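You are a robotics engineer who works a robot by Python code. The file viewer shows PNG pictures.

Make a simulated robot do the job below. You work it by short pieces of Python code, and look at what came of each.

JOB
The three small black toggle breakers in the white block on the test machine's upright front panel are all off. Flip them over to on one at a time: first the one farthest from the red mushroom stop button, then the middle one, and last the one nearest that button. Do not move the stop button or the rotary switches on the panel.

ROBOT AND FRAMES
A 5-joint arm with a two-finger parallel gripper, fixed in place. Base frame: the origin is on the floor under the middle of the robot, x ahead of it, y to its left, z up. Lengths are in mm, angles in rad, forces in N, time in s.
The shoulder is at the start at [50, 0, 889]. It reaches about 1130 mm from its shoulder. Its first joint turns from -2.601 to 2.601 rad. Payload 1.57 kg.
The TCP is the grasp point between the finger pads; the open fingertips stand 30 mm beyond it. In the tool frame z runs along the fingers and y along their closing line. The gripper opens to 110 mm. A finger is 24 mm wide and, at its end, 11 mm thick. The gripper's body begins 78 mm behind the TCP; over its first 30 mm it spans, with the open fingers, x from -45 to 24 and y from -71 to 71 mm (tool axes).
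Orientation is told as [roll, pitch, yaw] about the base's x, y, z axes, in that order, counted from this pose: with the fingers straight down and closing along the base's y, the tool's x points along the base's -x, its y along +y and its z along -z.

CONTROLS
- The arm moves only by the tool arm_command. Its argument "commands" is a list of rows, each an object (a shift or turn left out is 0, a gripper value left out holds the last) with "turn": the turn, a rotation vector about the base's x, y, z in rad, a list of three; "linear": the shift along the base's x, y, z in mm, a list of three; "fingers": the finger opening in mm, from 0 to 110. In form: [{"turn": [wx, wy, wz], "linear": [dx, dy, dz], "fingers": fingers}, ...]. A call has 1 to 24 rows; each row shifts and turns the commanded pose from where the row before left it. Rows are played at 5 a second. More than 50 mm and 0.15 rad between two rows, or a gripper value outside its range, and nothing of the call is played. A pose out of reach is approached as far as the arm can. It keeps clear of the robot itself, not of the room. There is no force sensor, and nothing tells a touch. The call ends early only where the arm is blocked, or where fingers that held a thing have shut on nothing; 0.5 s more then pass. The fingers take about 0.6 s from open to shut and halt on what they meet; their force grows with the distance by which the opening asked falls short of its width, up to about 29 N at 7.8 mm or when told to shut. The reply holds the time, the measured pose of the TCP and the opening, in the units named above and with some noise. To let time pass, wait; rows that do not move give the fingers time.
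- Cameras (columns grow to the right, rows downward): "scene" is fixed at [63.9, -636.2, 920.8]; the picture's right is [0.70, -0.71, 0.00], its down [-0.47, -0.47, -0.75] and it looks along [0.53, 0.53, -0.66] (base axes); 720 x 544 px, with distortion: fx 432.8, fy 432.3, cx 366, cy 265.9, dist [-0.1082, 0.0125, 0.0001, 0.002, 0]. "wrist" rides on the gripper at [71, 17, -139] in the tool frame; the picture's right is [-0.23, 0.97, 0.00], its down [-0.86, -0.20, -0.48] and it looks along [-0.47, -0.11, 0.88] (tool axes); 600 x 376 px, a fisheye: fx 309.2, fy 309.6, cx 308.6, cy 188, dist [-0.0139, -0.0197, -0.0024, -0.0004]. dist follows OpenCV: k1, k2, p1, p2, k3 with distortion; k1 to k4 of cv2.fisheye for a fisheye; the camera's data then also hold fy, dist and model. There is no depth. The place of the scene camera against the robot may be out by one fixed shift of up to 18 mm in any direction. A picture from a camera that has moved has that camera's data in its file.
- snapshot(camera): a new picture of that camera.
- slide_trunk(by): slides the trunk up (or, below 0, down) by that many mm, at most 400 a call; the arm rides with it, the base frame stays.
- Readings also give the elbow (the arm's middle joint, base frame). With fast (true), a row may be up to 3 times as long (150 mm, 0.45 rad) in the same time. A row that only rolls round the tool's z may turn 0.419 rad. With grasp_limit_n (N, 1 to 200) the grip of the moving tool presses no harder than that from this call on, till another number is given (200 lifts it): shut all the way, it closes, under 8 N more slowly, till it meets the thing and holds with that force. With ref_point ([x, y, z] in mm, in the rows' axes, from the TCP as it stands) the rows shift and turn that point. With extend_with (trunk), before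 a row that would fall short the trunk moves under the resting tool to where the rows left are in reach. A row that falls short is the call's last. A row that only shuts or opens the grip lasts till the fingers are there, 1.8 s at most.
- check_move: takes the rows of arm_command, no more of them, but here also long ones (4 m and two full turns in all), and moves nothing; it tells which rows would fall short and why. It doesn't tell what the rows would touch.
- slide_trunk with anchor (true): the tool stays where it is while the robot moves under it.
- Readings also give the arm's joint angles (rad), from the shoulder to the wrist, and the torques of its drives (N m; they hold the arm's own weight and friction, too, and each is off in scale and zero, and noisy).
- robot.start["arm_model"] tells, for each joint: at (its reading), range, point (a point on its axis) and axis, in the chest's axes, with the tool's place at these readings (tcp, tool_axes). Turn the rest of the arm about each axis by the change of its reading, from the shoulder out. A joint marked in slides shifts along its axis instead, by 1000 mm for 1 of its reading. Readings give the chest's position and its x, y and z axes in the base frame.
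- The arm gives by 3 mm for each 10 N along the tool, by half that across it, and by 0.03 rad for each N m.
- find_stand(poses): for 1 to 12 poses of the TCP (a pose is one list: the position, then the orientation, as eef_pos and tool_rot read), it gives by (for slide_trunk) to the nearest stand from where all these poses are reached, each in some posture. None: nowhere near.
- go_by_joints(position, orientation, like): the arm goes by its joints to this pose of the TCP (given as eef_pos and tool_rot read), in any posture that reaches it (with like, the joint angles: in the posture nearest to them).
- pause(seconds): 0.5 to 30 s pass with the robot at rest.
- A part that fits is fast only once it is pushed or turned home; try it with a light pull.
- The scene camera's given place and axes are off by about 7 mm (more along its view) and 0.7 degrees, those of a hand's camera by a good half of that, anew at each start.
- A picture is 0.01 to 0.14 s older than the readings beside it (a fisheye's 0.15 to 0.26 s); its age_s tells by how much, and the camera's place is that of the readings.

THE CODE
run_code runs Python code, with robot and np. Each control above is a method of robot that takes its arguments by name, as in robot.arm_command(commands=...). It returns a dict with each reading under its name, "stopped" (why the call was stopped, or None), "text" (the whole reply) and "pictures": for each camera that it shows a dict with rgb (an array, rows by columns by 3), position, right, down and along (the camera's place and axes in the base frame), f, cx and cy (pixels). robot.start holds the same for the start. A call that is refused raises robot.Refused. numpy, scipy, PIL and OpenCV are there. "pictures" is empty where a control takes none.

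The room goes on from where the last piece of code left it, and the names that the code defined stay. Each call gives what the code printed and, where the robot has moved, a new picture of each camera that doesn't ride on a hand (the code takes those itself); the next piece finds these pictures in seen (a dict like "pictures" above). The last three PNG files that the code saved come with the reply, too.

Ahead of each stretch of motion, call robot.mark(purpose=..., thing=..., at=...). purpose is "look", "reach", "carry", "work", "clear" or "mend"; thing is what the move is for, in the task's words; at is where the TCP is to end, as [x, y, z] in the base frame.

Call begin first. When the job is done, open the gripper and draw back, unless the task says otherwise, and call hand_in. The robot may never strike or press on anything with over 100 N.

Request:
begin()

```text
The code runs in /workdir/runs/start0.
time_s: 0.0
eef_pos: [386.5, -550.8, 651.1]
tool_rot: [-0.001, 0.0, 0.0]
width: 110.0
joint angles: [1.021, 0.0, 0.0, 0.126, -0.002, -1.569, -1.021]
joint torques: [-0.01, 0.14, -0.08, -0.33, 0.0, -0.01, -0.02]
elbow: [334.9, -465.5, 887.6]
trunk travel left (down, up): [-384.0, 586.0]
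chest position: [0.3, -0.2, 889.4]
chest axes: [[1.0, 0.0002, 0.0], [-0.0002, 1.0, 0.0], [0.0, 0.0, 1.0]]
at 0 s; pictures: scene
```

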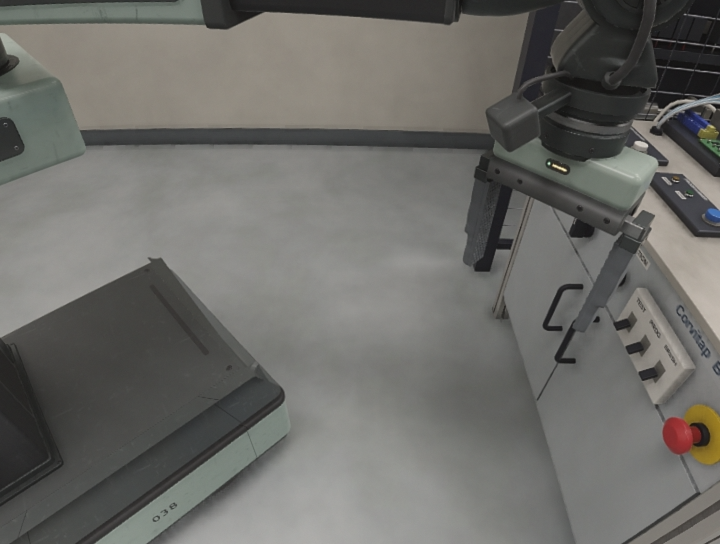

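```python
from PIL import Image
import cv2, json
print({k:v for k,v in robot.start.items() if k not in('pictures',)})
s=robot.snapshot(camera='scene'); w=robot.snapshot(camera='wrist')
S0=s['pictures']['scene']; W0=w['pictures']['wrist']
for p in (S0,W0): print({k:v for k,v in p.items() if k!='rgb'})
Image.fromarray(W0['rgb']).resize((1200,752),Image.LANCZOS).save('w0.png')
Image.fromarray(S0['rgb']).crop((520,200,720,500)).resize((800,1200),Image.LANCZOS).save('s0.png')
```

```text
{'stopped': None, 'text': 'time_s: 0.0\neef_pos: [386.5, -550.8, 651.1]\ntool_rot: [-0.001, 0.0, 0.0]\nwidth: 110.0\njoint angles: [1.021, 0.0, 0.0, 0.126, -0.002, -1.569, -1.021]\njoint torques: [-0.01, 0.14, -0.08, -0.33, 0.0, -0.01, -0.02]\nelbow: [334.9, -465.5, 887.6]\ntrunk travel left (down, up): [-384.0, 586.0]\nchest position: [0.3, -0.2, 889.4]\nchest axes: [[1.0, 0.0002, 0.0], [-0.0002, 1.0, 0.0], [0.0, 0.0, 1.0]]', 'time_s': 0.0, 'eef_pos': [386.5, -550.8, 651.1], 'tool_rot': [-0.001, 0.0, 0.0], 'width': 110.0, 'joint angles': [1.021, 0.0, 0.0, 0.126, -0.002, -1.569, -1.021], 'joint torques': [-0.01, 0.14, -0.08, -0.33, 0.0, -0.01, -0.02], 'elbow': [334.9, -465.5, 887.6], 'trunk travel left (down, up)': [-384.0, 586.0], 'chest position': [0.3, -0.2, 889.4], 'chest axes': [[1.0, 0.0002, 0.0], [-0.0002, 1.0, 0.0], [0.0, 0.0, 1.0]], 'arm_model': {'at': [1.02154, 0.00017, 0.0, 0.12479, -0.00087, -1.56957, -1.02137], 'range': [[-2.56563, 2.56563], [0.0, 0.0], [0.0, 0.0], [0.0, 0.38397], [-2.86234, 2.86234], [-2.00713, 2.00713], [-3.00197, 3.00197]], 'point': [[50.0, 0.0, -109.8], [50.0, 0.0, 0.2], [258.8, -341.2, 0.2], [334.4, -464.7, 0.2], [334.4, -464.7, 0.2], [386.6, -550.0, 0.2], [386.6, -550.1, -64.8]], 'axis': [[0.0, 0.0, -1.0], [0.0, 0.0, 0.0], [0.0, 0.0, 0.0], [0.522, -0.8529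, 0.0], [0.522, -0.8529, 0.0], [-0.8529, -0.522, 0.001], [-0.0002, -0.0016, -1.0]], 'slides': [False, False, False, True, False, False, False], 'tcp': [386.6, -550.3, -237.8], 'tool_axes': [[-1.0, 0.0003, 0.0002], [0.0003, 1.0, -0.0016], [-0.0002, -0.0016, -1.0]]}}
{'position': array([  63.9, -636.2,  920.8]), 'right': array([ 0.7047, -0.7096,  0.    ]), 'down': array([-0.4699, -0.4667, -0.7492]), 'along': array([ 0.5316,  0.528 , -0.6623]), 'f': 432.8, 'cx': 366.0, 'cy': 265.9, 'fy': 432.3, 'dist': array([-1.082e-01,  1.250e-02,  1.000e-04,  2.000e-03,  0.000e+00]), 'model': 'radial', 'age_s': 0.065}
{'position': array([ 314.9, -532.5,  789.1]), 'right': array([ 0.2271,  0.9738, -0.0014]), 'down': array([ 0.8551, -0.1987,  0.4788]), 'along': array([ 0.4661, -0.11  , -0.8779]), 'f': 309.2, 'cx': 308.6, 'cy': 188.0, 'fy': 309.6, 'dist': array([-0.0139, -0.0197, -0.0024, -0.0004]), 'model': 'fisheye', 'age_s': 0.177}
at 0 s; pictures: w0.png, s0.png
```

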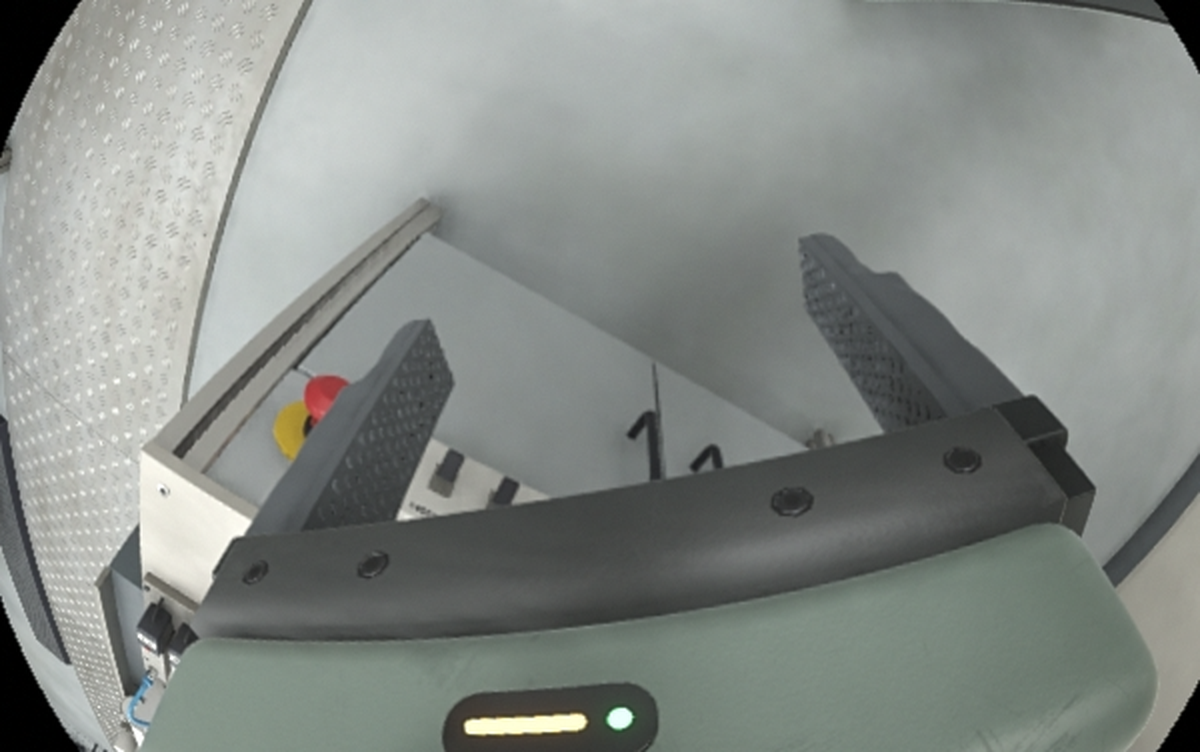

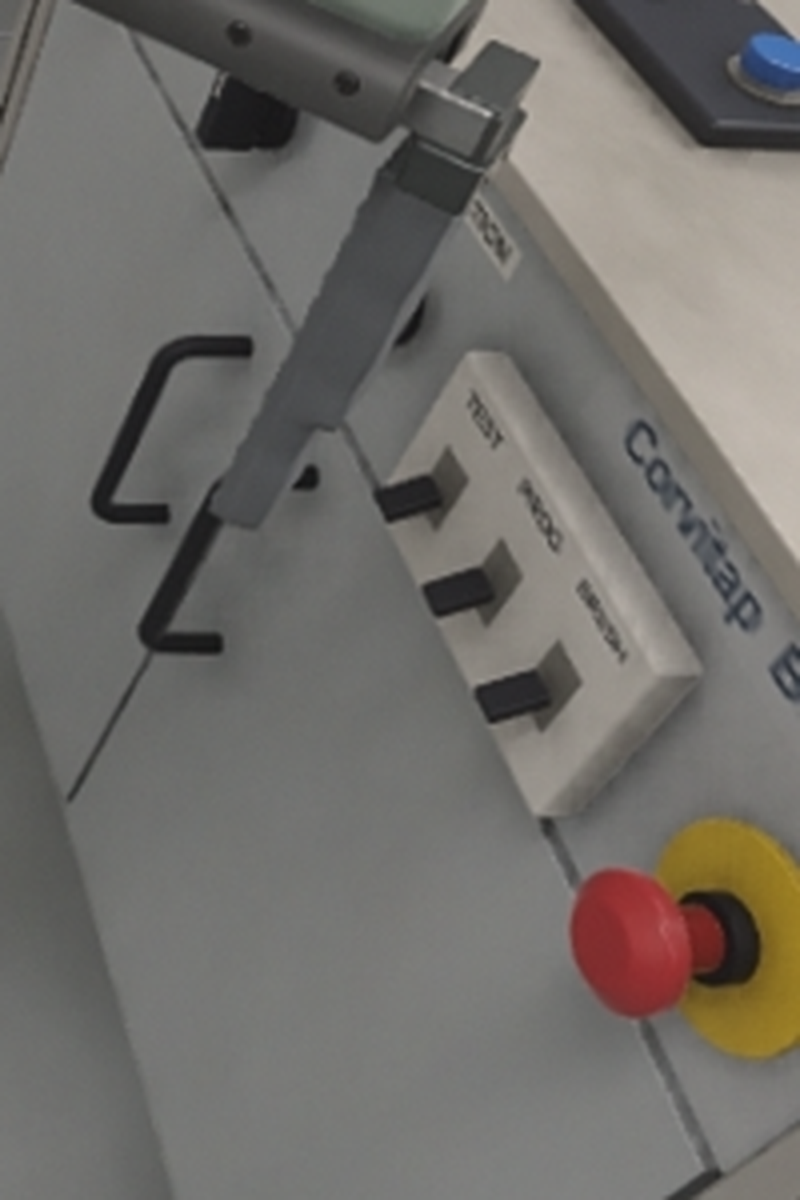

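```python
def Kof(p): return np.array([[p['f'],0,p['cx']],[0,p['fy'],p['cy']],[0,0,1.]])
def Rof(p): return np.array([p['right'],p['down'],p['along']],float)
def ray(p,uv):
    pt=np.array([[uv]],float)
    if p['model']=='fisheye': n=cv2.fisheye.undistortPoints(pt,Kof(p),np.array(p['dist'],float))[0,0]
    else: n=cv2.undistortPointsIter(pt,Kof(p),np.array(p['dist'],float),None,None,(3,100,1e-9))[0,0]
    d=Rof(p).T@np.array([n[0],n[1],1]); return np.array(p['position'],float),d/np.linalg.norm(d)
def proj(p,X):
    X=np.atleast_2d(np.array(X,float)); c=(X-p['position'])@Rof(p).T
    if p['model']=='fisheye': uv,_=cv2.fisheye.projectPoints(c[None],np.zeros(3),np.zeros(3),Kof(p),np.array(p['dist'],float))
    else: uv,_=cv2.projectPoints(c,np.zeros(3),np.zeros(3),Kof(p),np.array(p['dist'],float))
    return uv.reshape(-1,2)
def tri(*obs):
    A=np.zeros((3,3));b=np.zeros(3);rs=[ray(p,uv) for p,uv in obs]
    for o,d in rs:
        M=np.eye(3)-np.outer(d,d);A+=M;b+=M@o
    X=np.linalg.solve(A,b)
    return X.round(1),[round(float(np.linalg.norm(np.cross(X-o,d))),1) for o,d in rs]
from PIL import ImageDraw
def crop(p,box,k,name,pts=None,grid=10,gam=1.0):
    a=p['rgb']
    if gam!=1: a=(255*(a/255.)**gam).astype(np.uint8)
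    im=Image.fromarray(a.astype(np.uint8)).crop(box).resize(((box[2]-box[0])*k,(box[3]-box[1])*k),Image.BICUBIC)
    d=ImageDraw.Draw(im)
    for x in range((box[0]//grid+1)*grid,box[2],grid):
        X=(x-box[0]+.5)*k; d.line([X,0,X,8],fill='yellow'); d.text((X+2,8),str(x),fill='yellow')
    for y in range((box[1]//grid+1)*grid,box[3],grid):
        Y=(y-box[1]+.5)*k; d.line([0,Y,8,Y],fill='yellow'); d.text((10,Y-5),str(y),fill='yellow')
    if pts is not None:
        for u,v in pts:
            X=(u-box[0]+.5)*k;Y=(v-box[1]+.5)*k; d.ellipse([X-3,Y-3,X+3,Y+3],outline='lime')
    im.save(name)
def avg(cam,n=6):
    ps=[robot.snapshot(camera=cam)['pictures'][cam] for i in range(n)]
    p=dict(ps[-1]); p['rgb']=np.mean([q['rgb'].astype(float) for q in ps],0).round().astype(np.uint8)
    for k in('position','right','down','along'): p[k]=np.mean([q[k] for q in ps],0)
    return p
S0=avg('scene');W0=avg('wrist')
crop(S0,(600,280,720,410),9,'s0.png')
crop(W0,(120,170,380,280),5,'w0.png')
crop(S0,(460,180,720,544),3,'s1.png',grid=20)
```

```text
at 0 s; pictures: s0.png, w0.png, s1.png
```

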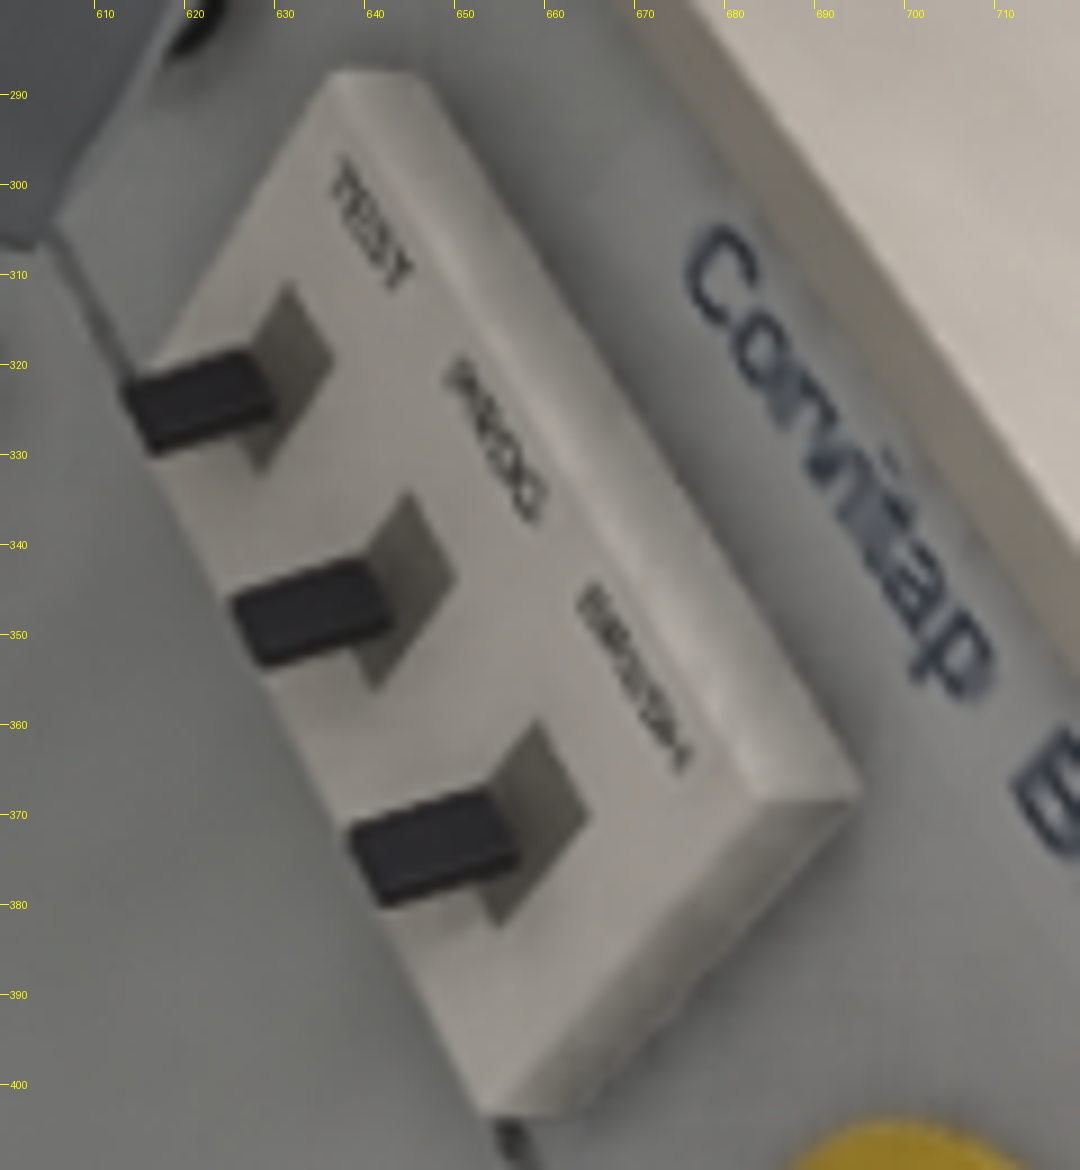

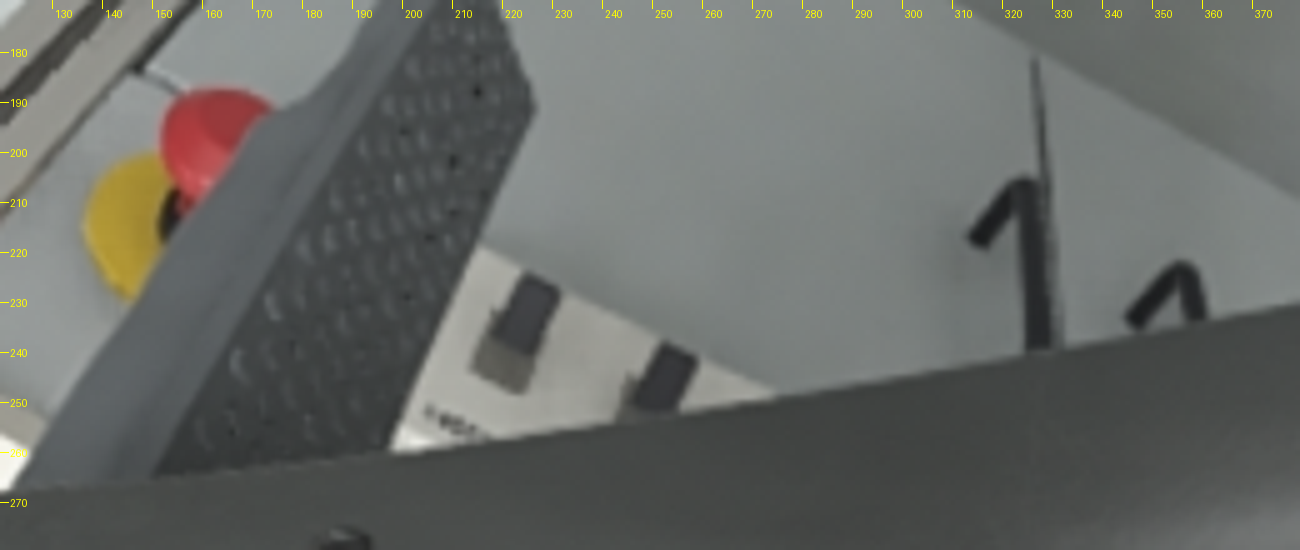

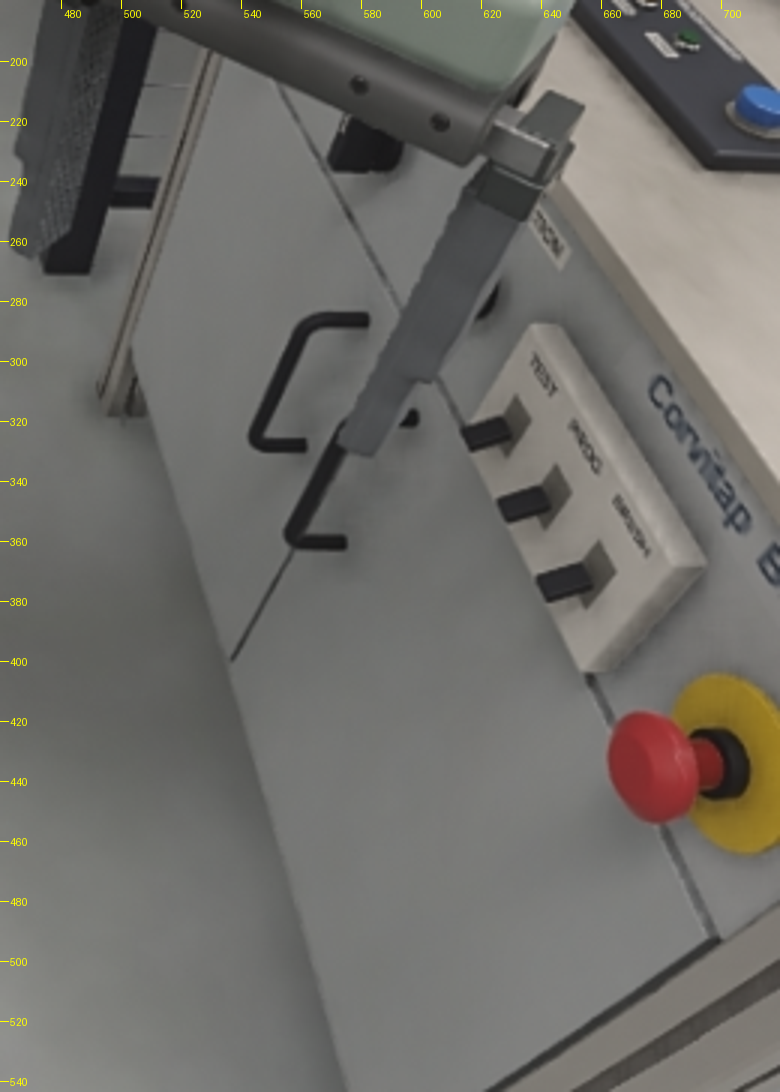

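```python
M={'t3far':((638.3,371.5),(231.8,227.5)),'t3near':((642.8,379.5),(225,223.7)),'s3far':((659.2,359.5),(224.3,248.5)),'s3near':((665.2,370),(213.8,243.8)),
't2far':((625.2,346),(259.3,241.3)),'t2near':((629.3,353.2),(252.3,237.8)),'seam':((536.5,400),(326.5,181)),'h1':((575,360.5),(314.7,218)),'h2':((561.5,328),(346,234)),'corner':((698,493),(147,183)),'red':((674,436),(166,194))}
for k,(a,b) in M.items(): print(k,tri((S0,a),(W0,b)))
tcp=np.array([386.5,-550.8,651.1])
tips=[tcp+[sx*12,sy*w,-30] for sy in(1,-1) for w in (55,66) for sx in(1,-1)]
print(proj(S0,tips).round(1)); print(proj(W0,tips).round(1))
crop(S0,(440,200,640,350),6,'s0.png',pts=proj(S0,tips))
crop(W0,(170,90,470,240),4,'w0.png',pts=proj(W0,tips))
```

```text
t3far (array([ 497.1, -667. ,  500.6]), [2.0, 2.0])
t3near (array([ 493.3, -675.6,  496.3]), [1.7, 1.7])
s3far (array([ 511.8, -678.4,  520.1]), [1.5, 1.5])
s3near (array([ 504.2, -689.5,  517.7]), [1.8, 1.8])
t2far (array([ 520.8, -639.8,  504.2]), [2.0, 2.0])
t2near (array([ 517. , -648. ,  500.4]), [1.8, 1.8])
seam (array([ 641.2, -562.1,  148.4]), [7.3, 7.3])
h1 (array([ 612.4, -589.4,  337.3]), [3.9, 3.9])
h2 (array([ 652. , -541. ,  348.1]), [3.9, 3.9])
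corner (array([ 434.6, -786.5,  449.4]), [3.4, 3.4])
red (array([ 435. , -727.5,  505.4]), [1.4, 1.4])
[[495.8 267.6]
 [483.2 278.7]
 [486.9 262.8]
 [474.2 273.6]
 [595.3 322.6]
 [584.6 337.1]
 [606.3 328.8]
 [596.  343.7]]
[[398.7 161.3]
 [394.2 124.3]
 [415.5 157.9]
 [412.  121.1]
 [227.7 196.7]
 [214.8 163.7]
 [212.7 199.9]
 [199.4 167.6]]
at 0 s; pictures: s0.png, w0.png
```

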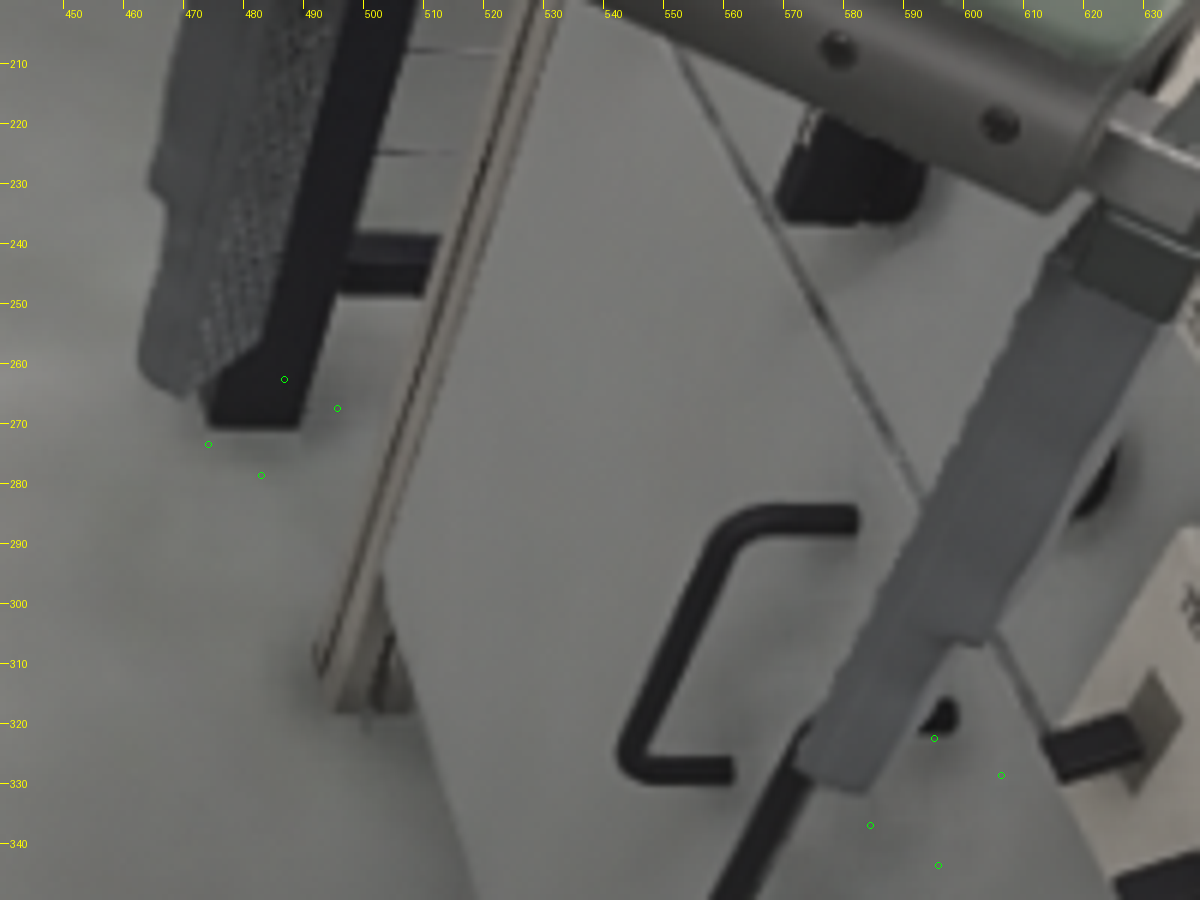

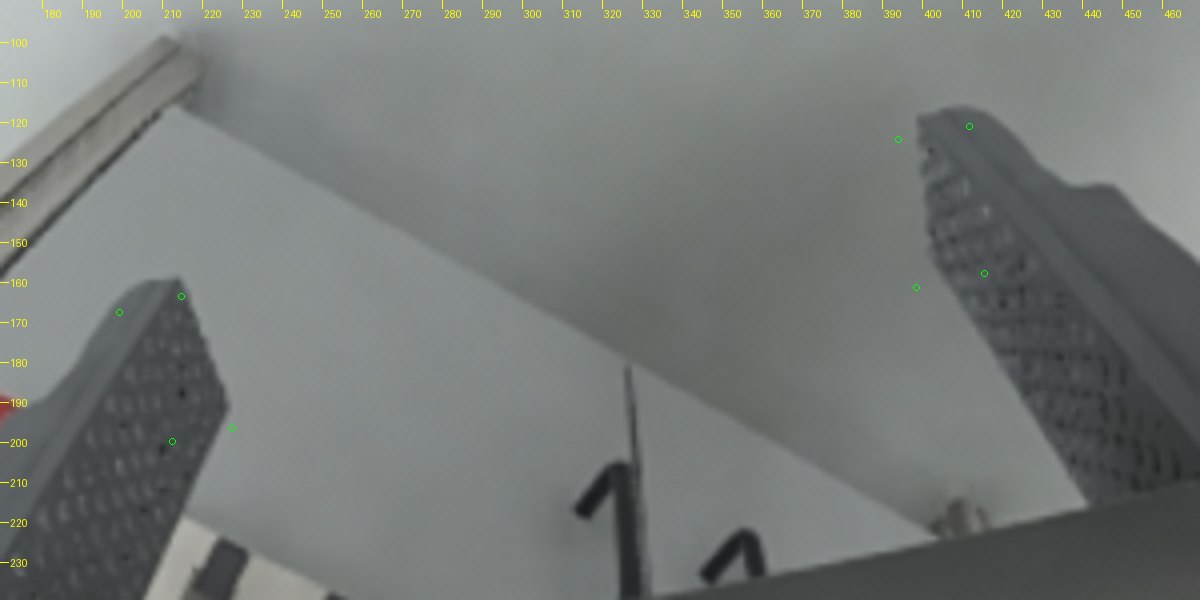

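```python
crop(S0,(455,140,665,280),6,'s0.png',gam=0.7)
crop(W0,(90,90,560,330),3,'w0.png',grid=20,gam=0.8)
crop(S0,(605,305,675,390),14,'s1.png',grid=5,gam=0.5)
```

```text
at 0 s; pictures: s0.png, w0.png, s1.png
```

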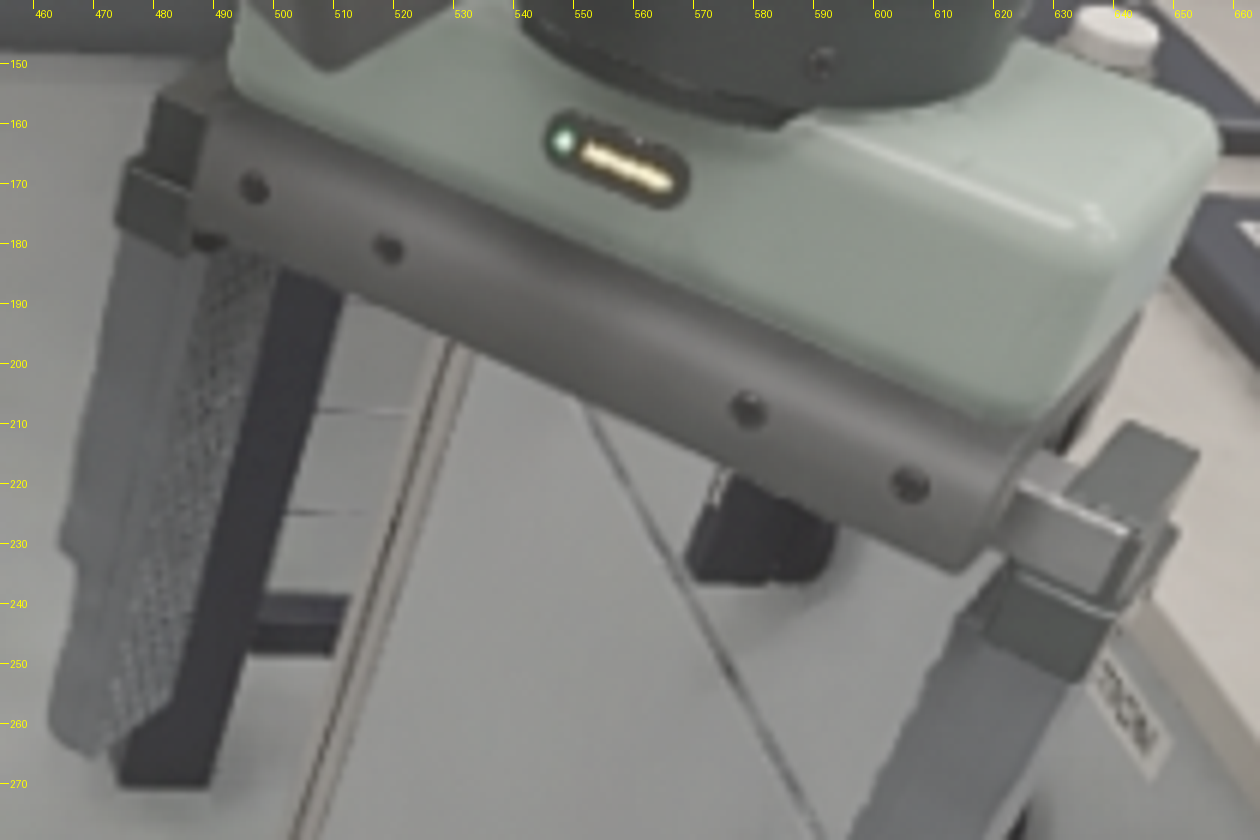

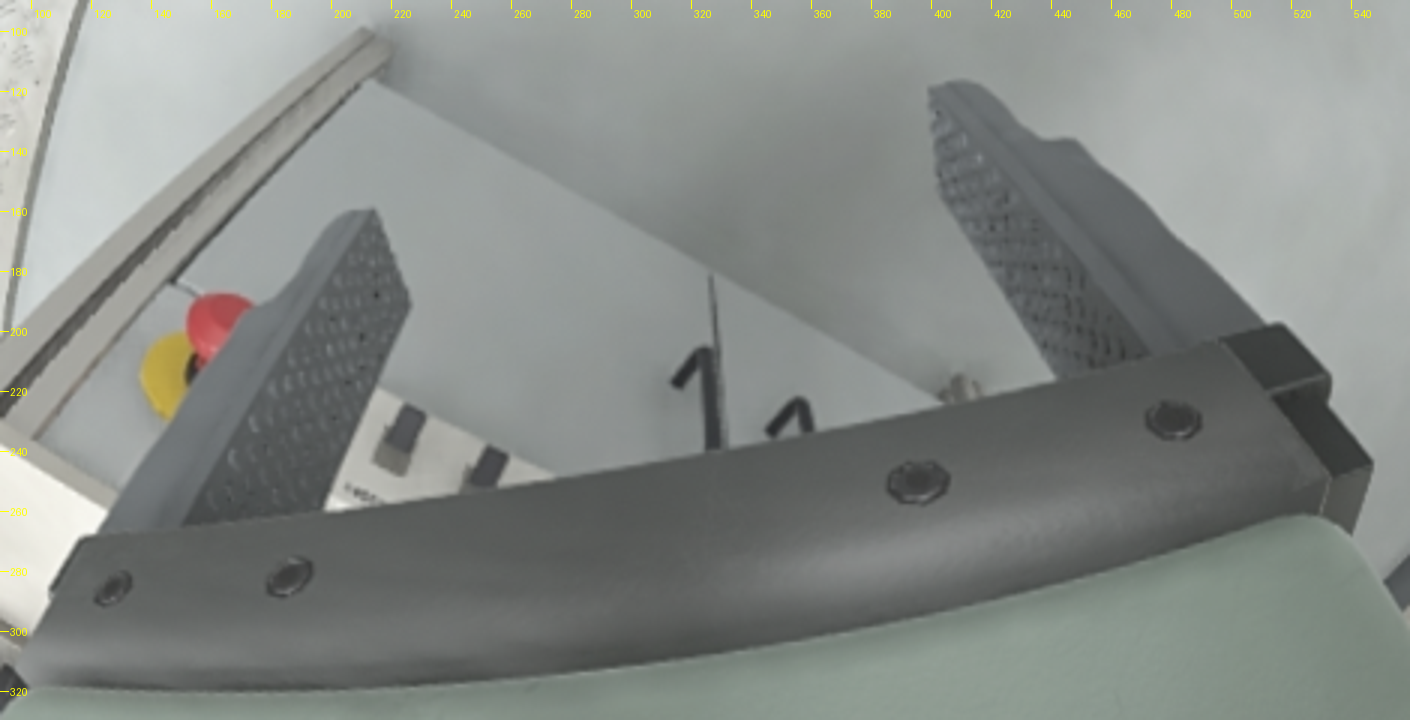

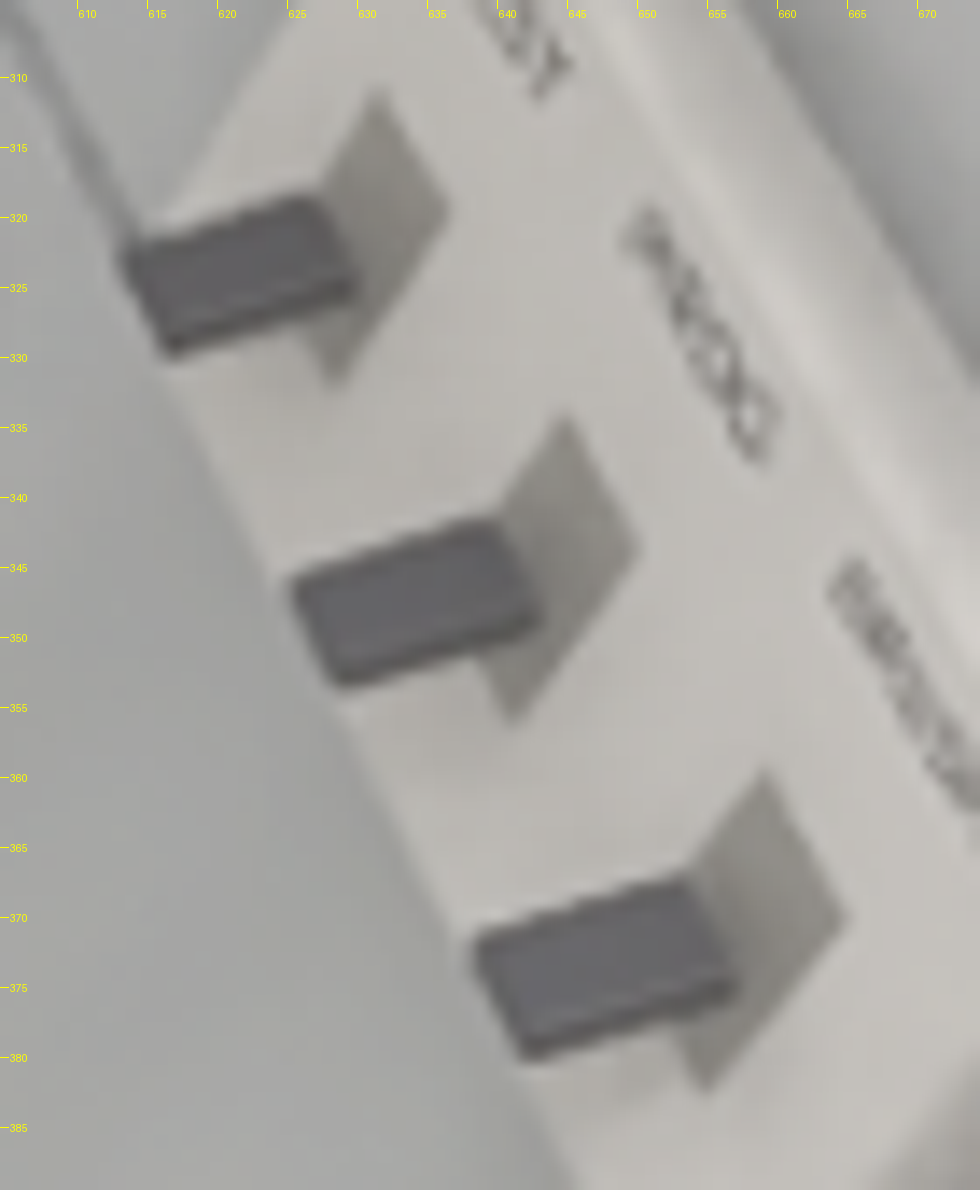

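```python
from scipy.spatial.transform import Rotation as Rot
from scipy.optimize import least_squares
R0=np.diag([-1.,1,-1])
def toolR(rpy): return Rot.from_euler('xyz',rpy).as_matrix()@R0
def rpyof(R): return Rot.from_matrix(R@R0.T).as_euler('xyz')
def look(n=6):
    out={};P=[];Rr=[]
    for cam in('scene','wrist'):
        rs=[robot.snapshot(camera=cam) for i in range(n)]
        ps=[r['pictures'][cam] for r in rs]
        p=dict(ps[-1]); p['rgb']=np.mean([q['rgb'].astype(float) for q in ps],0).round().astype(np.uint8)
        for k in('position','right','down','along'): p[k]=np.mean([q[k] for q in ps],0)
        out[cam]=p
        P+=[r['eef_pos'] for r in rs if 'eef_pos' in r];Rr+=[toolR(r['tool_rot']) for r in rs if 'tool_rot' in r]
    out['p']=np.mean(P,0);out['R']=Rot.from_matrix(Rr).mean().as_matrix();out['text']=rs[-1]['text']
    return out
V=[look()];print(V[0]['p'],V[0]['R'].round(4))
par=dict(sx=0,sy=0,sz=0,sa=0,sb=0,sc=0,wx=0,wy=0,wz=0,wa=0,wb=0,wc=0,Ox=530,Oy=-655,Oz=510,psi=-0.72,p=36,a=7,b=12,c=5,nt=18,zt=-8,nb=16,zb=-13,zr=0,xs=24,y1=50,y2=28,zs=-85,lx=30,ly=10,lz=-120,fx=12,fz=30,d=-15,
 su=150,sz_=130,h1u=110,h2u=170,hz=340,cu=-160,cz=450,bw=58,bt=35,bb=-35)
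prior=dict(sx=(0,10),sy=(0,10),sz=(0,10),sa=(0,.008),sb=(0,.008),sc=(0,.008),wx=(0,2.5),wy=(0,2.5),wz=(0,3),wa=(0,.005),wb=(0,.005),wc=(0,.005),fx=(11.5,.7),fz=(30,.7),nb=(16,10),zb=(-13,10))
def cams(q,v):
    s=dict(v['scene']);w=dict(v['wrist'])
    Rs=Rot.from_rotvec([q['sa'],q['sb'],q['sc']]).as_matrix()
    s['position']=s['position']+np.array([q['sx'],q['sy'],q['sz']])
    Rw=Rot.from_rotvec(v['R']@[q['wa'],q['wb'],q['wc']]).as_matrix()
    w['position']=w['position']+v['R']@[q['wx'],q['wy'],q['wz']]
    for k in('right','down','along'): s[k]=Rs@s[k]; w[k]=Rw@w[k]
    return {'s':s,'w':w}
def frame(q):
    n=-np.array([np.cos(q['psi']),np.sin(q['psi']),0]);u=np.array([-np.sin(q['psi']),np.cos(q['psi']),0])
    return np.array([q['Ox'],q['Oy'],q['Oz']]),np.array([u,n,[0,0,1]]).T
obs=[]
def O(vi,cam,fr,expr,uv,sig=0.6): obs.append((vi,cam,fr,expr,compile(expr,'e','eval'),np.array(uv,float),sig))
for j,i in enumerate((1,0,-1)):
    O(0,'s','P',f'({i}*p+a,0,b)',[(631.6,310.6),(645,333.6),(659.3,359)][j])
    O(0,'s','P',f'({i}*p-a,0,b)',[(636.7,319.4),(650.4,343.6),(665.2,370)][j])
    O(0,'s','P',f'({i}*p-a,0,-b)',[(628.4,332.7),(641.2,356.7),(655,383)][j])
    O(0,'s','P',f'({i}*p+c,nt,zt)',[(613,322.4),(625,345.8),(638.2,371.4)][j])
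    O(0,'s','P',f'({i}*p-c,nt,zt)',[(616.7,328.5),(629,352.3),(642.3,378.6)][j],1)
    O(0,'s','P',f'({i}*p-c,nb,zb)',[(616.5,330.5),(628.6,354.2),(641.8,380.8)][j])
    O(0,'s','P',f'({i}*p+c,0,zr)',[(626.7,318),(639.6,341.1),(653.4,366.5)][j])
O(0,'w','P','(-p+c,nt,zt)',(231.8,227.5));O(0,'w','P','(-p-c,nt,zt)',(224.6,223.5))
O(0,'w','P','(c,nt,zt)',(259.3,241.3));O(0,'w','P','(-c,nt,zt)',(252,237.5))
O(0,'w','P','(-p+a,0,b)',(224.5,248.7));O(0,'w','P','(-p-a,0,b)',(213.6,243.8))
O(0,'s','P','(bw,0,bt)',(636,287.5),1.5);O(0,'s','P','(-bw,0,bt)',(684,368.5),1.5);O(0,'s','P','(-bw,0,bb)',(653.5,404),1.5)
for e,k,sg in(('(su,d,sz_)','seam',1.2),('(h1u,d,hz)','h1',1.2),('(h2u,d,hz)','h2',1.2),('(cu,d,cz)','corner',2.5)):
    O(0,'s','P',e,M[k][0],sg);O(0,'w','P',e,M[k][1],sg)
O(0,'w','T','(fx,55,fz)',(398.7,118.3),1);O(0,'w','T','(-fx,55,fz)',(402.5,154.5),1.2);O(0,'w','T','(fx,-55,fz)',(214.3,158.8),1);O(0,'w','T','(-fx,-55,fz)',(226.8,191),1)
O(0,'s','T','(fx,55,fz)',(470,265.7),1);O(0,'s','T','(-fx,55,fz)',(483,256),1);O(0,'s','T','(fx,-55,fz)',(572,326),1.5)
for e,a_,b_ in(('(xs,y1,zs)',(496.8,170.8),(480.7,229.5)),('(xs,y2,zs)',(519.2,181),(395.5,250.2)),('(xs,-y2,zs)',(579.2,207.7),(186,281.8)),('(xs,-y1,zs)',(606.2,220.2),(127.2,285.3)),('(lx,ly,lz)',(548.5,163),(310,359))):
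    O(0,'s','T',e,a_,.5);O(0,'w','T',e,b_,1)
def solve(verbose=True):
    global par
    keys=list(par)
    def res(x):
        q=dict(zip(keys,x));C=[cams(q,v) for v in V];Op,F=frame(q);r=[]
        for vi,cam,fr,_,e,uv,sig in obs:
            X=np.array(eval(e,{'np':np},q),float)
            X=Op+F@X if fr=='P' else V[vi]['p']+V[vi]['R']@X
            r+=list((proj(C[vi][cam],X)[0]-uv)/sig)
        r+=[(q[k]-m)/s for k,(m,s) in prior.items()]
        return np.array(r)
    s=least_squares(res,np.array([par[k] for k in keys],float),x_scale='jac',loss='soft_l1',f_scale=2)
    sd=np.sqrt(np.diag(np.linalg.pinv(s.jac.T@s.jac)))
    par=dict(zip(keys,s.x))
    if verbose:
        print('cost',s.cost,len(s.fun)); print(', '.join(f'{k}={v:.3f}±{e:.3f}' if abs(v)<1 and e<.1 else f'{k}={v:.1f}±{e:.1f}' for k,v,e in zip(keys,s.x,sd)))
        for i,o in enumerate(obs):
            if np.abs(s.fun[2*i:2*i+2]).max()>2: print(o[:4],(s.fun[2*i:2*i+2]*o[6]).round(1))
solve()
```

```text
numpy/_core/fromnumeric.py:3860: RuntimeWarning: Mean of empty slice.
  return _methods._mean(a, axis=axis, dtype=dtype,
numpy/_core/_methods.py:144: RuntimeWarning: invalid value encountered in scalar divide
  ret = ret.dtype.type(ret / rcount)
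Traceback (most recent call last):
  File "code5", line 18, in <module>
    V=[look()];print(V[0]['p'],V[0]['R'].round(4))
       ~~~~^^
  File "code5", line 16, in look
    out['p']=np.mean(P,0);out['R']=Rot.from_matrix(Rr).mean().as_matrix();out['text']=rs[-1]['text']
                                   ~~~~~~~~~~~~~~~^^^^
ValueError: Expected `matrix` to have shape (3, 3) or (N, 3, 3), got (0,)
at 0 s; pictures: none, as the robot has not moved
```

```python
for i in range(3):
    r=robot.snapshot(camera='wrist');print({k:v for k,v in r.items() if k!='pictures'},{k:v for k,v in r['pictures']['wrist'].items() if k in('position','right','down','along')})
Rt=toolR(robot.start['tool_rot']);print(Rt.T@(W0['position']-robot.start['eef_pos']),Rof(W0)@Rt)
am=robot.start['arm_model'];Rc=np.array(robot.start['chest axes']).T;Rt2=Rc@np.array(am['tool_axes']).T;p2=Rc@am['tcp']+robot.start['chest position']
print(p2,Rt2.T@(W0['position']-p2),Rof(W0)@Rt2)
```

```text
{'stopped': None, 'text': 'taken', 'taken': ''} {'position': array([ 314.9, -532.5,  789.1]), 'right': array([ 0.2271,  0.9738, -0.0014]), 'down': array([ 0.8551, -0.1987,  0.4788]), 'along': array([ 0.4661, -0.11  , -0.8779])}
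{'stopped': None, 'text': 'taken', 'taken': ''} {'position': array([ 314.9, -532.5,  789.1]), 'right': array([ 0.2271,  0.9738, -0.0014]), 'down': array([ 0.8551, -0.1987,  0.4788]), 'along': array([ 0.4661, -0.11  , -0.8779])}
{'stopped': None, 'text': 'taken', 'taken': ''} {'position': array([ 314.9, -532.5,  789.1]), 'right': array([ 0.2271,  0.9738, -0.0014]), 'down': array([ 0.8551, -0.1987,  0.4788]), 'along': array([ 0.4661, -0.11  , -0.8779])}
[  71.6          18.16199087 -138.018231  ] [[-2.27100000e-01  9.73800913e-01  4.26199462e-04]
 [-8.55100000e-01 -1.99178701e-01 -4.78601061e-01]
 [-4.66100000e-01 -1.09122045e-01  8.78009561e-01]]
[ 387.01006 -550.42268  651.6    ] [  72.13935659   17.69547007 -137.51427807] [[-2.27002914e-01  9.73825008e-01 -2.03466280e-04]
 [-8.55024161e-01 -1.99380582e-01 -4.78652818e-01]
 [-4.66286608e-01 -1.08548757e-01  8.77982934e-01]]
at 0 s; pictures: none, as the robot has not moved
```

```python
CT=np.array([71.3,17.4,-138.6]);RCT=Rot.from_matrix([Rof(W0)@Rt,Rof(W0)@Rt2]).mean().as_matrix()
def look(n=6):
    out={c:avg(c,n) for c in('scene','wrist')}
    out['R']=Rot.from_matrix(Rof(out['wrist']).T@RCT).as_matrix();out['p']=out['wrist']['position']-out['R']@CT
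    return out
V=[look()];print(V[0]['p'],V[0]['R'].round(4))
par=dict(sx=0,sy=0,sz=0,sa=0,sb=0,sc=0,wx=0,wy=0,wz=0,wa=0,wb=0,wc=0,Ox=530,Oy=-655,Oz=510,psi=-0.72,p=36,a=7,b=12,c=5,nt=18,zt=-8,nb=16,zb=-13,zr=0,xs=24,y1=50,y2=28,zs=-85,lx=30,ly=10,lz=-120,fx=12,fz=30,d=-15,
 su=150,sz_=130,h1u=110,h2u=170,hz=-170,cu=-160,cz=-50,bw=58,bt=35,bb=-35)
par['sz_']=-370
prior=dict(sx=(0,10),sy=(0,10),sz=(0,10),sa=(0,.008),sb=(0,.008),sc=(0,.008),wx=(0,2.5),wy=(0,2.5),wz=(0,3),wa=(0,.005),wb=(0,.005),wc=(0,.005),fx=(11.5,.7),fz=(30,.7),nb=(16,10),zb=(-13,10))
def cams(q,v):
    s=dict(v['scene']);w=dict(v['wrist'])
    Rs=Rot.from_rotvec([q['sa'],q['sb'],q['sc']]).as_matrix()
    s['position']=s['position']+np.array([q['sx'],q['sy'],q['sz']])
    Rw=Rot.from_rotvec(v['R']@[q['wa'],q['wb'],q['wc']]).as_matrix()
    w['position']=w['position']+v['R']@[q['wx'],q['wy'],q['wz']]
    for k in('right','down','along'): s[k]=Rs@s[k]; w[k]=Rw@w[k]
    return {'s':s,'w':w}
def frame(q):
    n=-np.array([np.cos(q['psi']),np.sin(q['psi']),0]);u=np.array([-np.sin(q['psi']),np.cos(q['psi']),0])
    return np.array([q['Ox'],q['Oy'],q['Oz']]),np.array([u,n,[0,0,1]]).T
obs=[]
def O(vi,cam,fr,expr,uv,sig=0.6): obs.append((vi,cam,fr,expr,compile(expr,'e','eval'),np.array(uv,float),sig))
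for j,i in enumerate((1,0,-1)):
    O(0,'s','P',f'({i}*p+a,0,b)',[(631.6,310.6),(645,333.6),(659.3,359)][j])
    O(0,'s','P',f'({i}*p-a,0,b)',[(636.7,319.4),(650.4,343.6),(665.2,370)][j])
    O(0,'s','P',f'({i}*p-a,0,-b)',[(628.4,332.7),(641.2,356.7),(655,383)][j])
    O(0,'s','P',f'({i}*p+c,nt,zt)',[(613,322.4),(625,345.8),(638.2,371.4)][j])
    O(0,'s','P',f'({i}*p-c,nt,zt)',[(616.7,328.5),(629,352.3),(642.3,378.6)][j],1)
    O(0,'s','P',f'({i}*p-c,nb,zb)',[(616.5,330.5),(628.6,354.2),(641.8,380.8)][j])
    O(0,'s','P',f'({i}*p+c,0,zr)',[(626.7,318),(639.6,341.1),(653.4,366.5)][j])
O(0,'w','P','(-p+c,nt,zt)',(231.8,227.5));O(0,'w','P','(-p-c,nt,zt)',(224.6,223.5))
O(0,'w','P','(c,nt,zt)',(259.3,241.3));O(0,'w','P','(-c,nt,zt)',(252,237.5))
O(0,'w','P','(-p+a,0,b)',(224.5,248.7));O(0,'w','P','(-p-a,0,b)',(213.6,243.8))
O(0,'s','P','(bw,0,bt)',(636,287.5),1.5);O(0,'s','P','(-bw,0,bt)',(684,368.5),1.5);O(0,'s','P','(-bw,0,bb)',(653.5,404),1.5)
for e,k,sg in(('(su,d,sz_)','seam',1.2),('(h1u,d,hz)','h1',1.2),('(h2u,d,hz)','h2',1.2),('(cu,d,cz)','corner',2.5)):
    O(0,'s','P',e,M[k][0],sg);O(0,'w','P',e,M[k][1],sg)
O(0,'w','T','(fx,55,fz)',(398.7,118.3),1);O(0,'w','T','(-fx,55,fz)',(402.5,154.5),1.2);O(0,'w','T','(fx,-55,fz)',(214.3,158.8),1);O(0,'w','T','(-fx,-55,fz)',(226.8,191),1)
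O(0,'s','T','(fx,55,fz)',(470,265.7),1);O(0,'s','T','(-fx,55,fz)',(483,256),1);O(0,'s','T','(fx,-55,fz)',(572,326),1.5)
for e,a_,b_ in(('(xs,y1,zs)',(496.8,170.8),(480.7,229.5)),('(xs,y2,zs)',(519.2,181),(395.5,250.2)),('(xs,-y2,zs)',(579.2,207.7),(186,281.8)),('(xs,-y1,zs)',(606.2,220.2),(127.2,285.3)),('(lx,ly,lz)',(548.5,163),(310,359))):
    O(0,'s','T',e,a_,.5);O(0,'w','T',e,b_,1)
def solve(verbose=True):
    global par
    keys=list(par)
    def res(x):
        q=dict(zip(keys,x));C=[cams(q,v) for v in V];Op,F=frame(q);r=[]
        for vi,cam,fr,_,e,uv,sig in obs:
            X=np.array(eval(e,{'np':np},q),float)
            X=Op+F@X if fr=='P' else V[vi]['p']+V[vi]['R']@X
            r+=list((proj(C[vi][cam],X)[0]-uv)/sig)
        r+=[(q[k]-m)/s for k,(m,s) in prior.items()]
        return np.array(r)
    s=least_squares(res,np.array([par[k] for k in keys],float),x_scale='jac')
    s=least_squares(res,s.x,x_scale='jac',loss='soft_l1',f_scale=2)
    sd=np.sqrt(np.diag(np.linalg.pinv(s.jac.T@s.jac)))
    par=dict(zip(keys,s.x))
    if verbose:
        print('cost',s.cost,len(s.fun)); print(', '.join(f'{k}={v:.3f}±{e:.3f}' if abs(v)<1 and e<.1 else f'{k}={v:.1f}±{e:.1f}' for k,v,e in zip(keys,s.x,sd)))
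        for i,o in enumerate(obs):
            if np.abs(s.fun[2*i:2*i+2]).max()>2: print(o[:4],(s.fun[2*i:2*i+2]*o[6]).round(1))
solve()
```

```text
[ 386.18527729 -550.08373579  650.51561604] [[-1.0e+00  0.0e+00 -1.0e-04]
 [ 1.0e-04  1.0e+00 -1.3e-03]
 [ 1.0e-04 -1.3e-03 -1.0e+00]]
cost 17.514434274777596 126
sx=8.2±2.9, sy=-8.3±2.0, sz=-12.1±2.4, sa=-0.018±0.003, sb=-0.002±0.005, sc=0.003±0.005, wx=-4.1±0.9, wy=-0.8±0.4, wz=3.1±1.1, wa=0.004±0.002, wb=-0.001±0.004, wc=-0.002±0.003, Ox=556.7±3.2, Oy=-670.2±1.8, Oz=482.8±3.7, psi=-0.784±0.008, p=39.8±0.5, a=8.0±0.3, b=13.6±0.4, c=5.9±0.3, nt=18.5±0.6, zt=-8.4±0.8, nb=17.3±0.8, zb=-11.5±1.0, zr=-0.7±0.9, xs=21.9±0.9, y1=45.7±0.5, y2=25.0±0.3, zs=-86.0±1.1, lx=23.1±1.3, ly=6.5±0.2, lz=-110.0±1.2, fx=11.4±0.3, fz=29.8±0.7, d=-17.8±4.4, su=154.6±5.8, sz_=-391.8±12.4, h1u=115.6±4.8, h2u=190.6±6.2, hz=-193.7±8.3, cu=-170.7±2.9, cz=-52.6±6.4, bw=64.9±1.4, bt=41.1±1.8, bb=-34.1±2.9
at 0 s; pictures: none, as the robot has not moved
```

```python
Op,F=frame(par)
TILT=0.27
def Rwork(psi,t=TILT): return toolR([0,-(np.pi/2-t),psi])
Rw=Rwork(par['psi']);EDGE=np.array([-12,0,30.])
def tcp_for(unz): 
    Op,F=frame(par);return Op+F@np.array(unz,float)-Rw@EDGE
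pre=tcp_for((par['p'],45,-20));print(pre,rpyof(Rw),Rw.round(3))
wc=pre-Rw[:,2]*238;print(wc,np.hypot(wc[0]-50,wc[1]))
poses=[list(tcp_for(x))+list(rpyof(Rw)) for x in((40,45,-20),(40,5,-20),(40,8,10),(-40,5,-20),(-40,8,10))]
print(robot.find_stand(poses=[[float(a) for a in p] for p in poses]))
p0=V[0]['p'];rv=Rot.from_matrix(Rw@V[0]['R'].T).as_rotvec()
N=14
print(robot.check_move(commands=[dict(turn=list(rv/N),linear=list((pre-p0)/N)) for i in range(N)])['text'])
```

```text
[ 530.17669559 -587.55421633  459.25331375] [ 2.77555756e-16 -1.30079633e+00 -7.83662682e-01] [[-0.189  0.706  0.683]
 [ 0.188  0.708 -0.68 ]
 [-0.964  0.    -0.267]]
[ 367.70108778 -425.64157895  522.73539568] 531.1353263651317
{'stopped': None, 'text': 'by: None', 'by': None, 'pictures': {}}
would fall short: row 1, 2, 3, 4, 5, 6, 7, 8, 9, 10, 11, 12, 13, 14 (row 1: the arm can't take that pose from this posture; short by 17.0 mm and 0.105 rad; no clear posture reaches the last pose from here; with extend_with the robot looks for a place from which the rows are in reach)
at 0 s; pictures: scene
```

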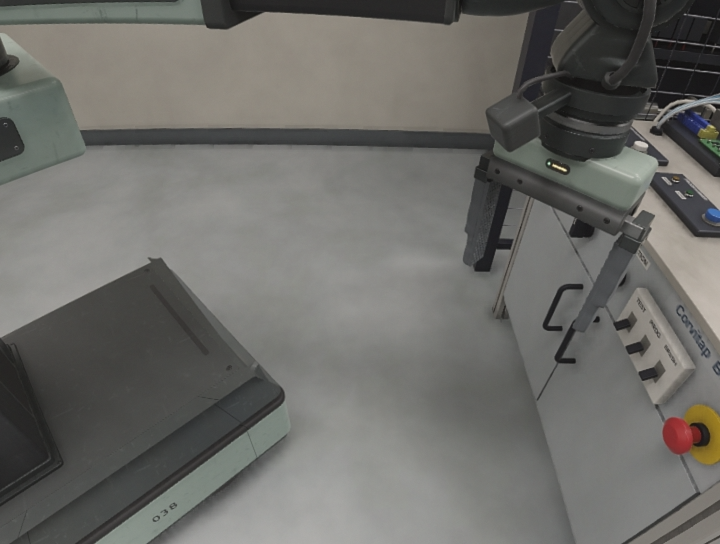

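```python
for dz in (-5,-10,-20,-30,-40,-60,-100,20,40): print(dz,robot.check_move(commands=[dict(linear=[0,0,dz])])['text'])
print(robot.check_move(commands=[dict(linear=[0,0,-10])]*12)['text'])
for x in((40,45,-20),(40,5,-20),(40,8,10),(-40,5,-20),(-40,8,10)):
    print(x,robot.find_stand(poses=[[float(a) for a in list(tcp_for(x))+list(rpyof(Rw))]])['text'])
def fk(q,chest=None):
    T=np.array(am['tcp'],float);R=np.array(am['tool_axes'],float).T
    for i in (6,5,4,3,0):
        ax=np.array(am['axis'][i],float);ax/=np.linalg.norm(ax);d=q[i]-am['at'][i]
        if am['slides'][i]: T=T+ax*d*1000
        else:
            Q=Rot.from_rotvec(ax*d).as_matrix();pt=np.array(am['point'][i]);T=pt+Q@(T-pt);R=Q@R
    return Rc@T+np.array([0,0,889.4 if chest is None else chest]),Rot.from_matrix(Rc@R).as_matrix()
def ik(p,R,x0=(0.9,0.03,0.5,-0.3,-0.5,520)):
    def f(x):
        P,Q=fk([x[0],0,0,x[1],x[2],x[3],x[4]],x[5]);return np.r_[P-p,300*Rot.from_matrix(Q@R.T).as_rotvec()]
    return least_squares(f,x0,x_scale=[1,1,1,1,1,1000]).x
for x in((40,45,-20),(40,5,-20),(40,8,10),(-40,5,-20),(-40,8,10)): print(x,ik(tcp_for(x),Rw).round(3))
```

```text
-5 would fall short: row 1 (row 1: the arm can't take that pose from this posture; short by 5.0 mm and 0.0 rad; no clear posture reaches the last pose from here; with extend_with the robot looks for a place from which the rows are in reach)
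-10 would fall short: row 1 (row 1: the arm can't take that pose from this posture; short by 10.0 mm and 0.0 rad; no clear posture reaches the last pose from here; with extend_with the robot looks for a place from which the rows are in reach)
-20 would fall short: row 1 (row 1: the arm can't take that pose from this posture; short by 20.0 mm and 0.0 rad; no clear posture reaches the last pose from here; with extend_with the robot looks for a place from which the rows are in reach)
-30 would fall short: row 1 (row 1: the arm can't take that pose from this posture; short by 30.0 mm and 0.0 rad; no clear posture reaches the last pose from here; with extend_with the robot looks for a place from which the rows are in reach)
-40 would fall short: row 1 (row 1: the arm can't take that pose from this posture; short by 39.0 mm and 0.0 rad; no clear posture reaches the last pose from here; with extend_with the robot looks for a place from which the rows are in reach)
-60 would fall short: row 1 (row 1: the arm can't take that pose from this posture; short by 60.0 mm and 0.0 rad; no clear posture reaches the last pose from here; with extend_with the robot looks for a place from which the rows are in reach)
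-100 would fall short: row 1 (row 1: the arm can't take that pose from this posture; short by 99.0 mm and 0.0 rad; the last pose is in reach with the trunk moved by -100.0 mm; with extend_with the robot looks for a place from which the rows are in reach)
20 would fall short: row 1 (row 1: the arm can't take that pose from this posture; short by 20.0 mm and 0.0 rad; no clear posture reaches the last pose from here; with extend_with the robot looks for a place from which the rows are in reach)
40 would fall short: row 1 (row 1: the arm can't take that pose from this posture; short by 41.0 mm and 0.0 rad; no clear posture reaches the last pose from here; with extend_with the robot looks for a place from which the rows are in reach)
would fall short: row 1, 2, 3, 4, 5, 6, 7, 8, 9, 10, 11, 12 (row 1: the arm can't take that pose from this posture; short by 10.0 mm and 0.0 rad; no clear posture reaches the last pose from here; with extend_with the robot looks for a place from which the rows are in reach)
(40, 45, -20) by: None
(40, 5, -20) by: None
(40, 8, 10) by: None
(-40, 5, -20) by: None
(-40, 8, 10) by: None
(40, 45, -20) [ 9.30000e-01  1.10000e-02  4.84000e-01 -3.06000e-01 -5.03000e-01
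  5.22496e+02]
(40, 5, -20) [ 9.19000e-01  5.10000e-02  4.55000e-01 -3.01000e-01 -4.73000e-01
  5.22496e+02]
(40, 8, 10) [ 9.20000e-01  4.80000e-02  4.57000e-01 -3.02000e-01 -4.75000e-01
  5.52496e+02]
(-40, 5, -20) [ 1.05500e+00  6.70000e-02  7.69000e-01 -3.80000e-01 -8.06000e-01
  5.22494e+02]
(-40, 8, 10) [ 1.05600e+00  6.40000e-02  7.71000e-01 -3.81000e-01 -8.09000e-01
  5.52494e+02]
at 0 s; pictures: scene
```

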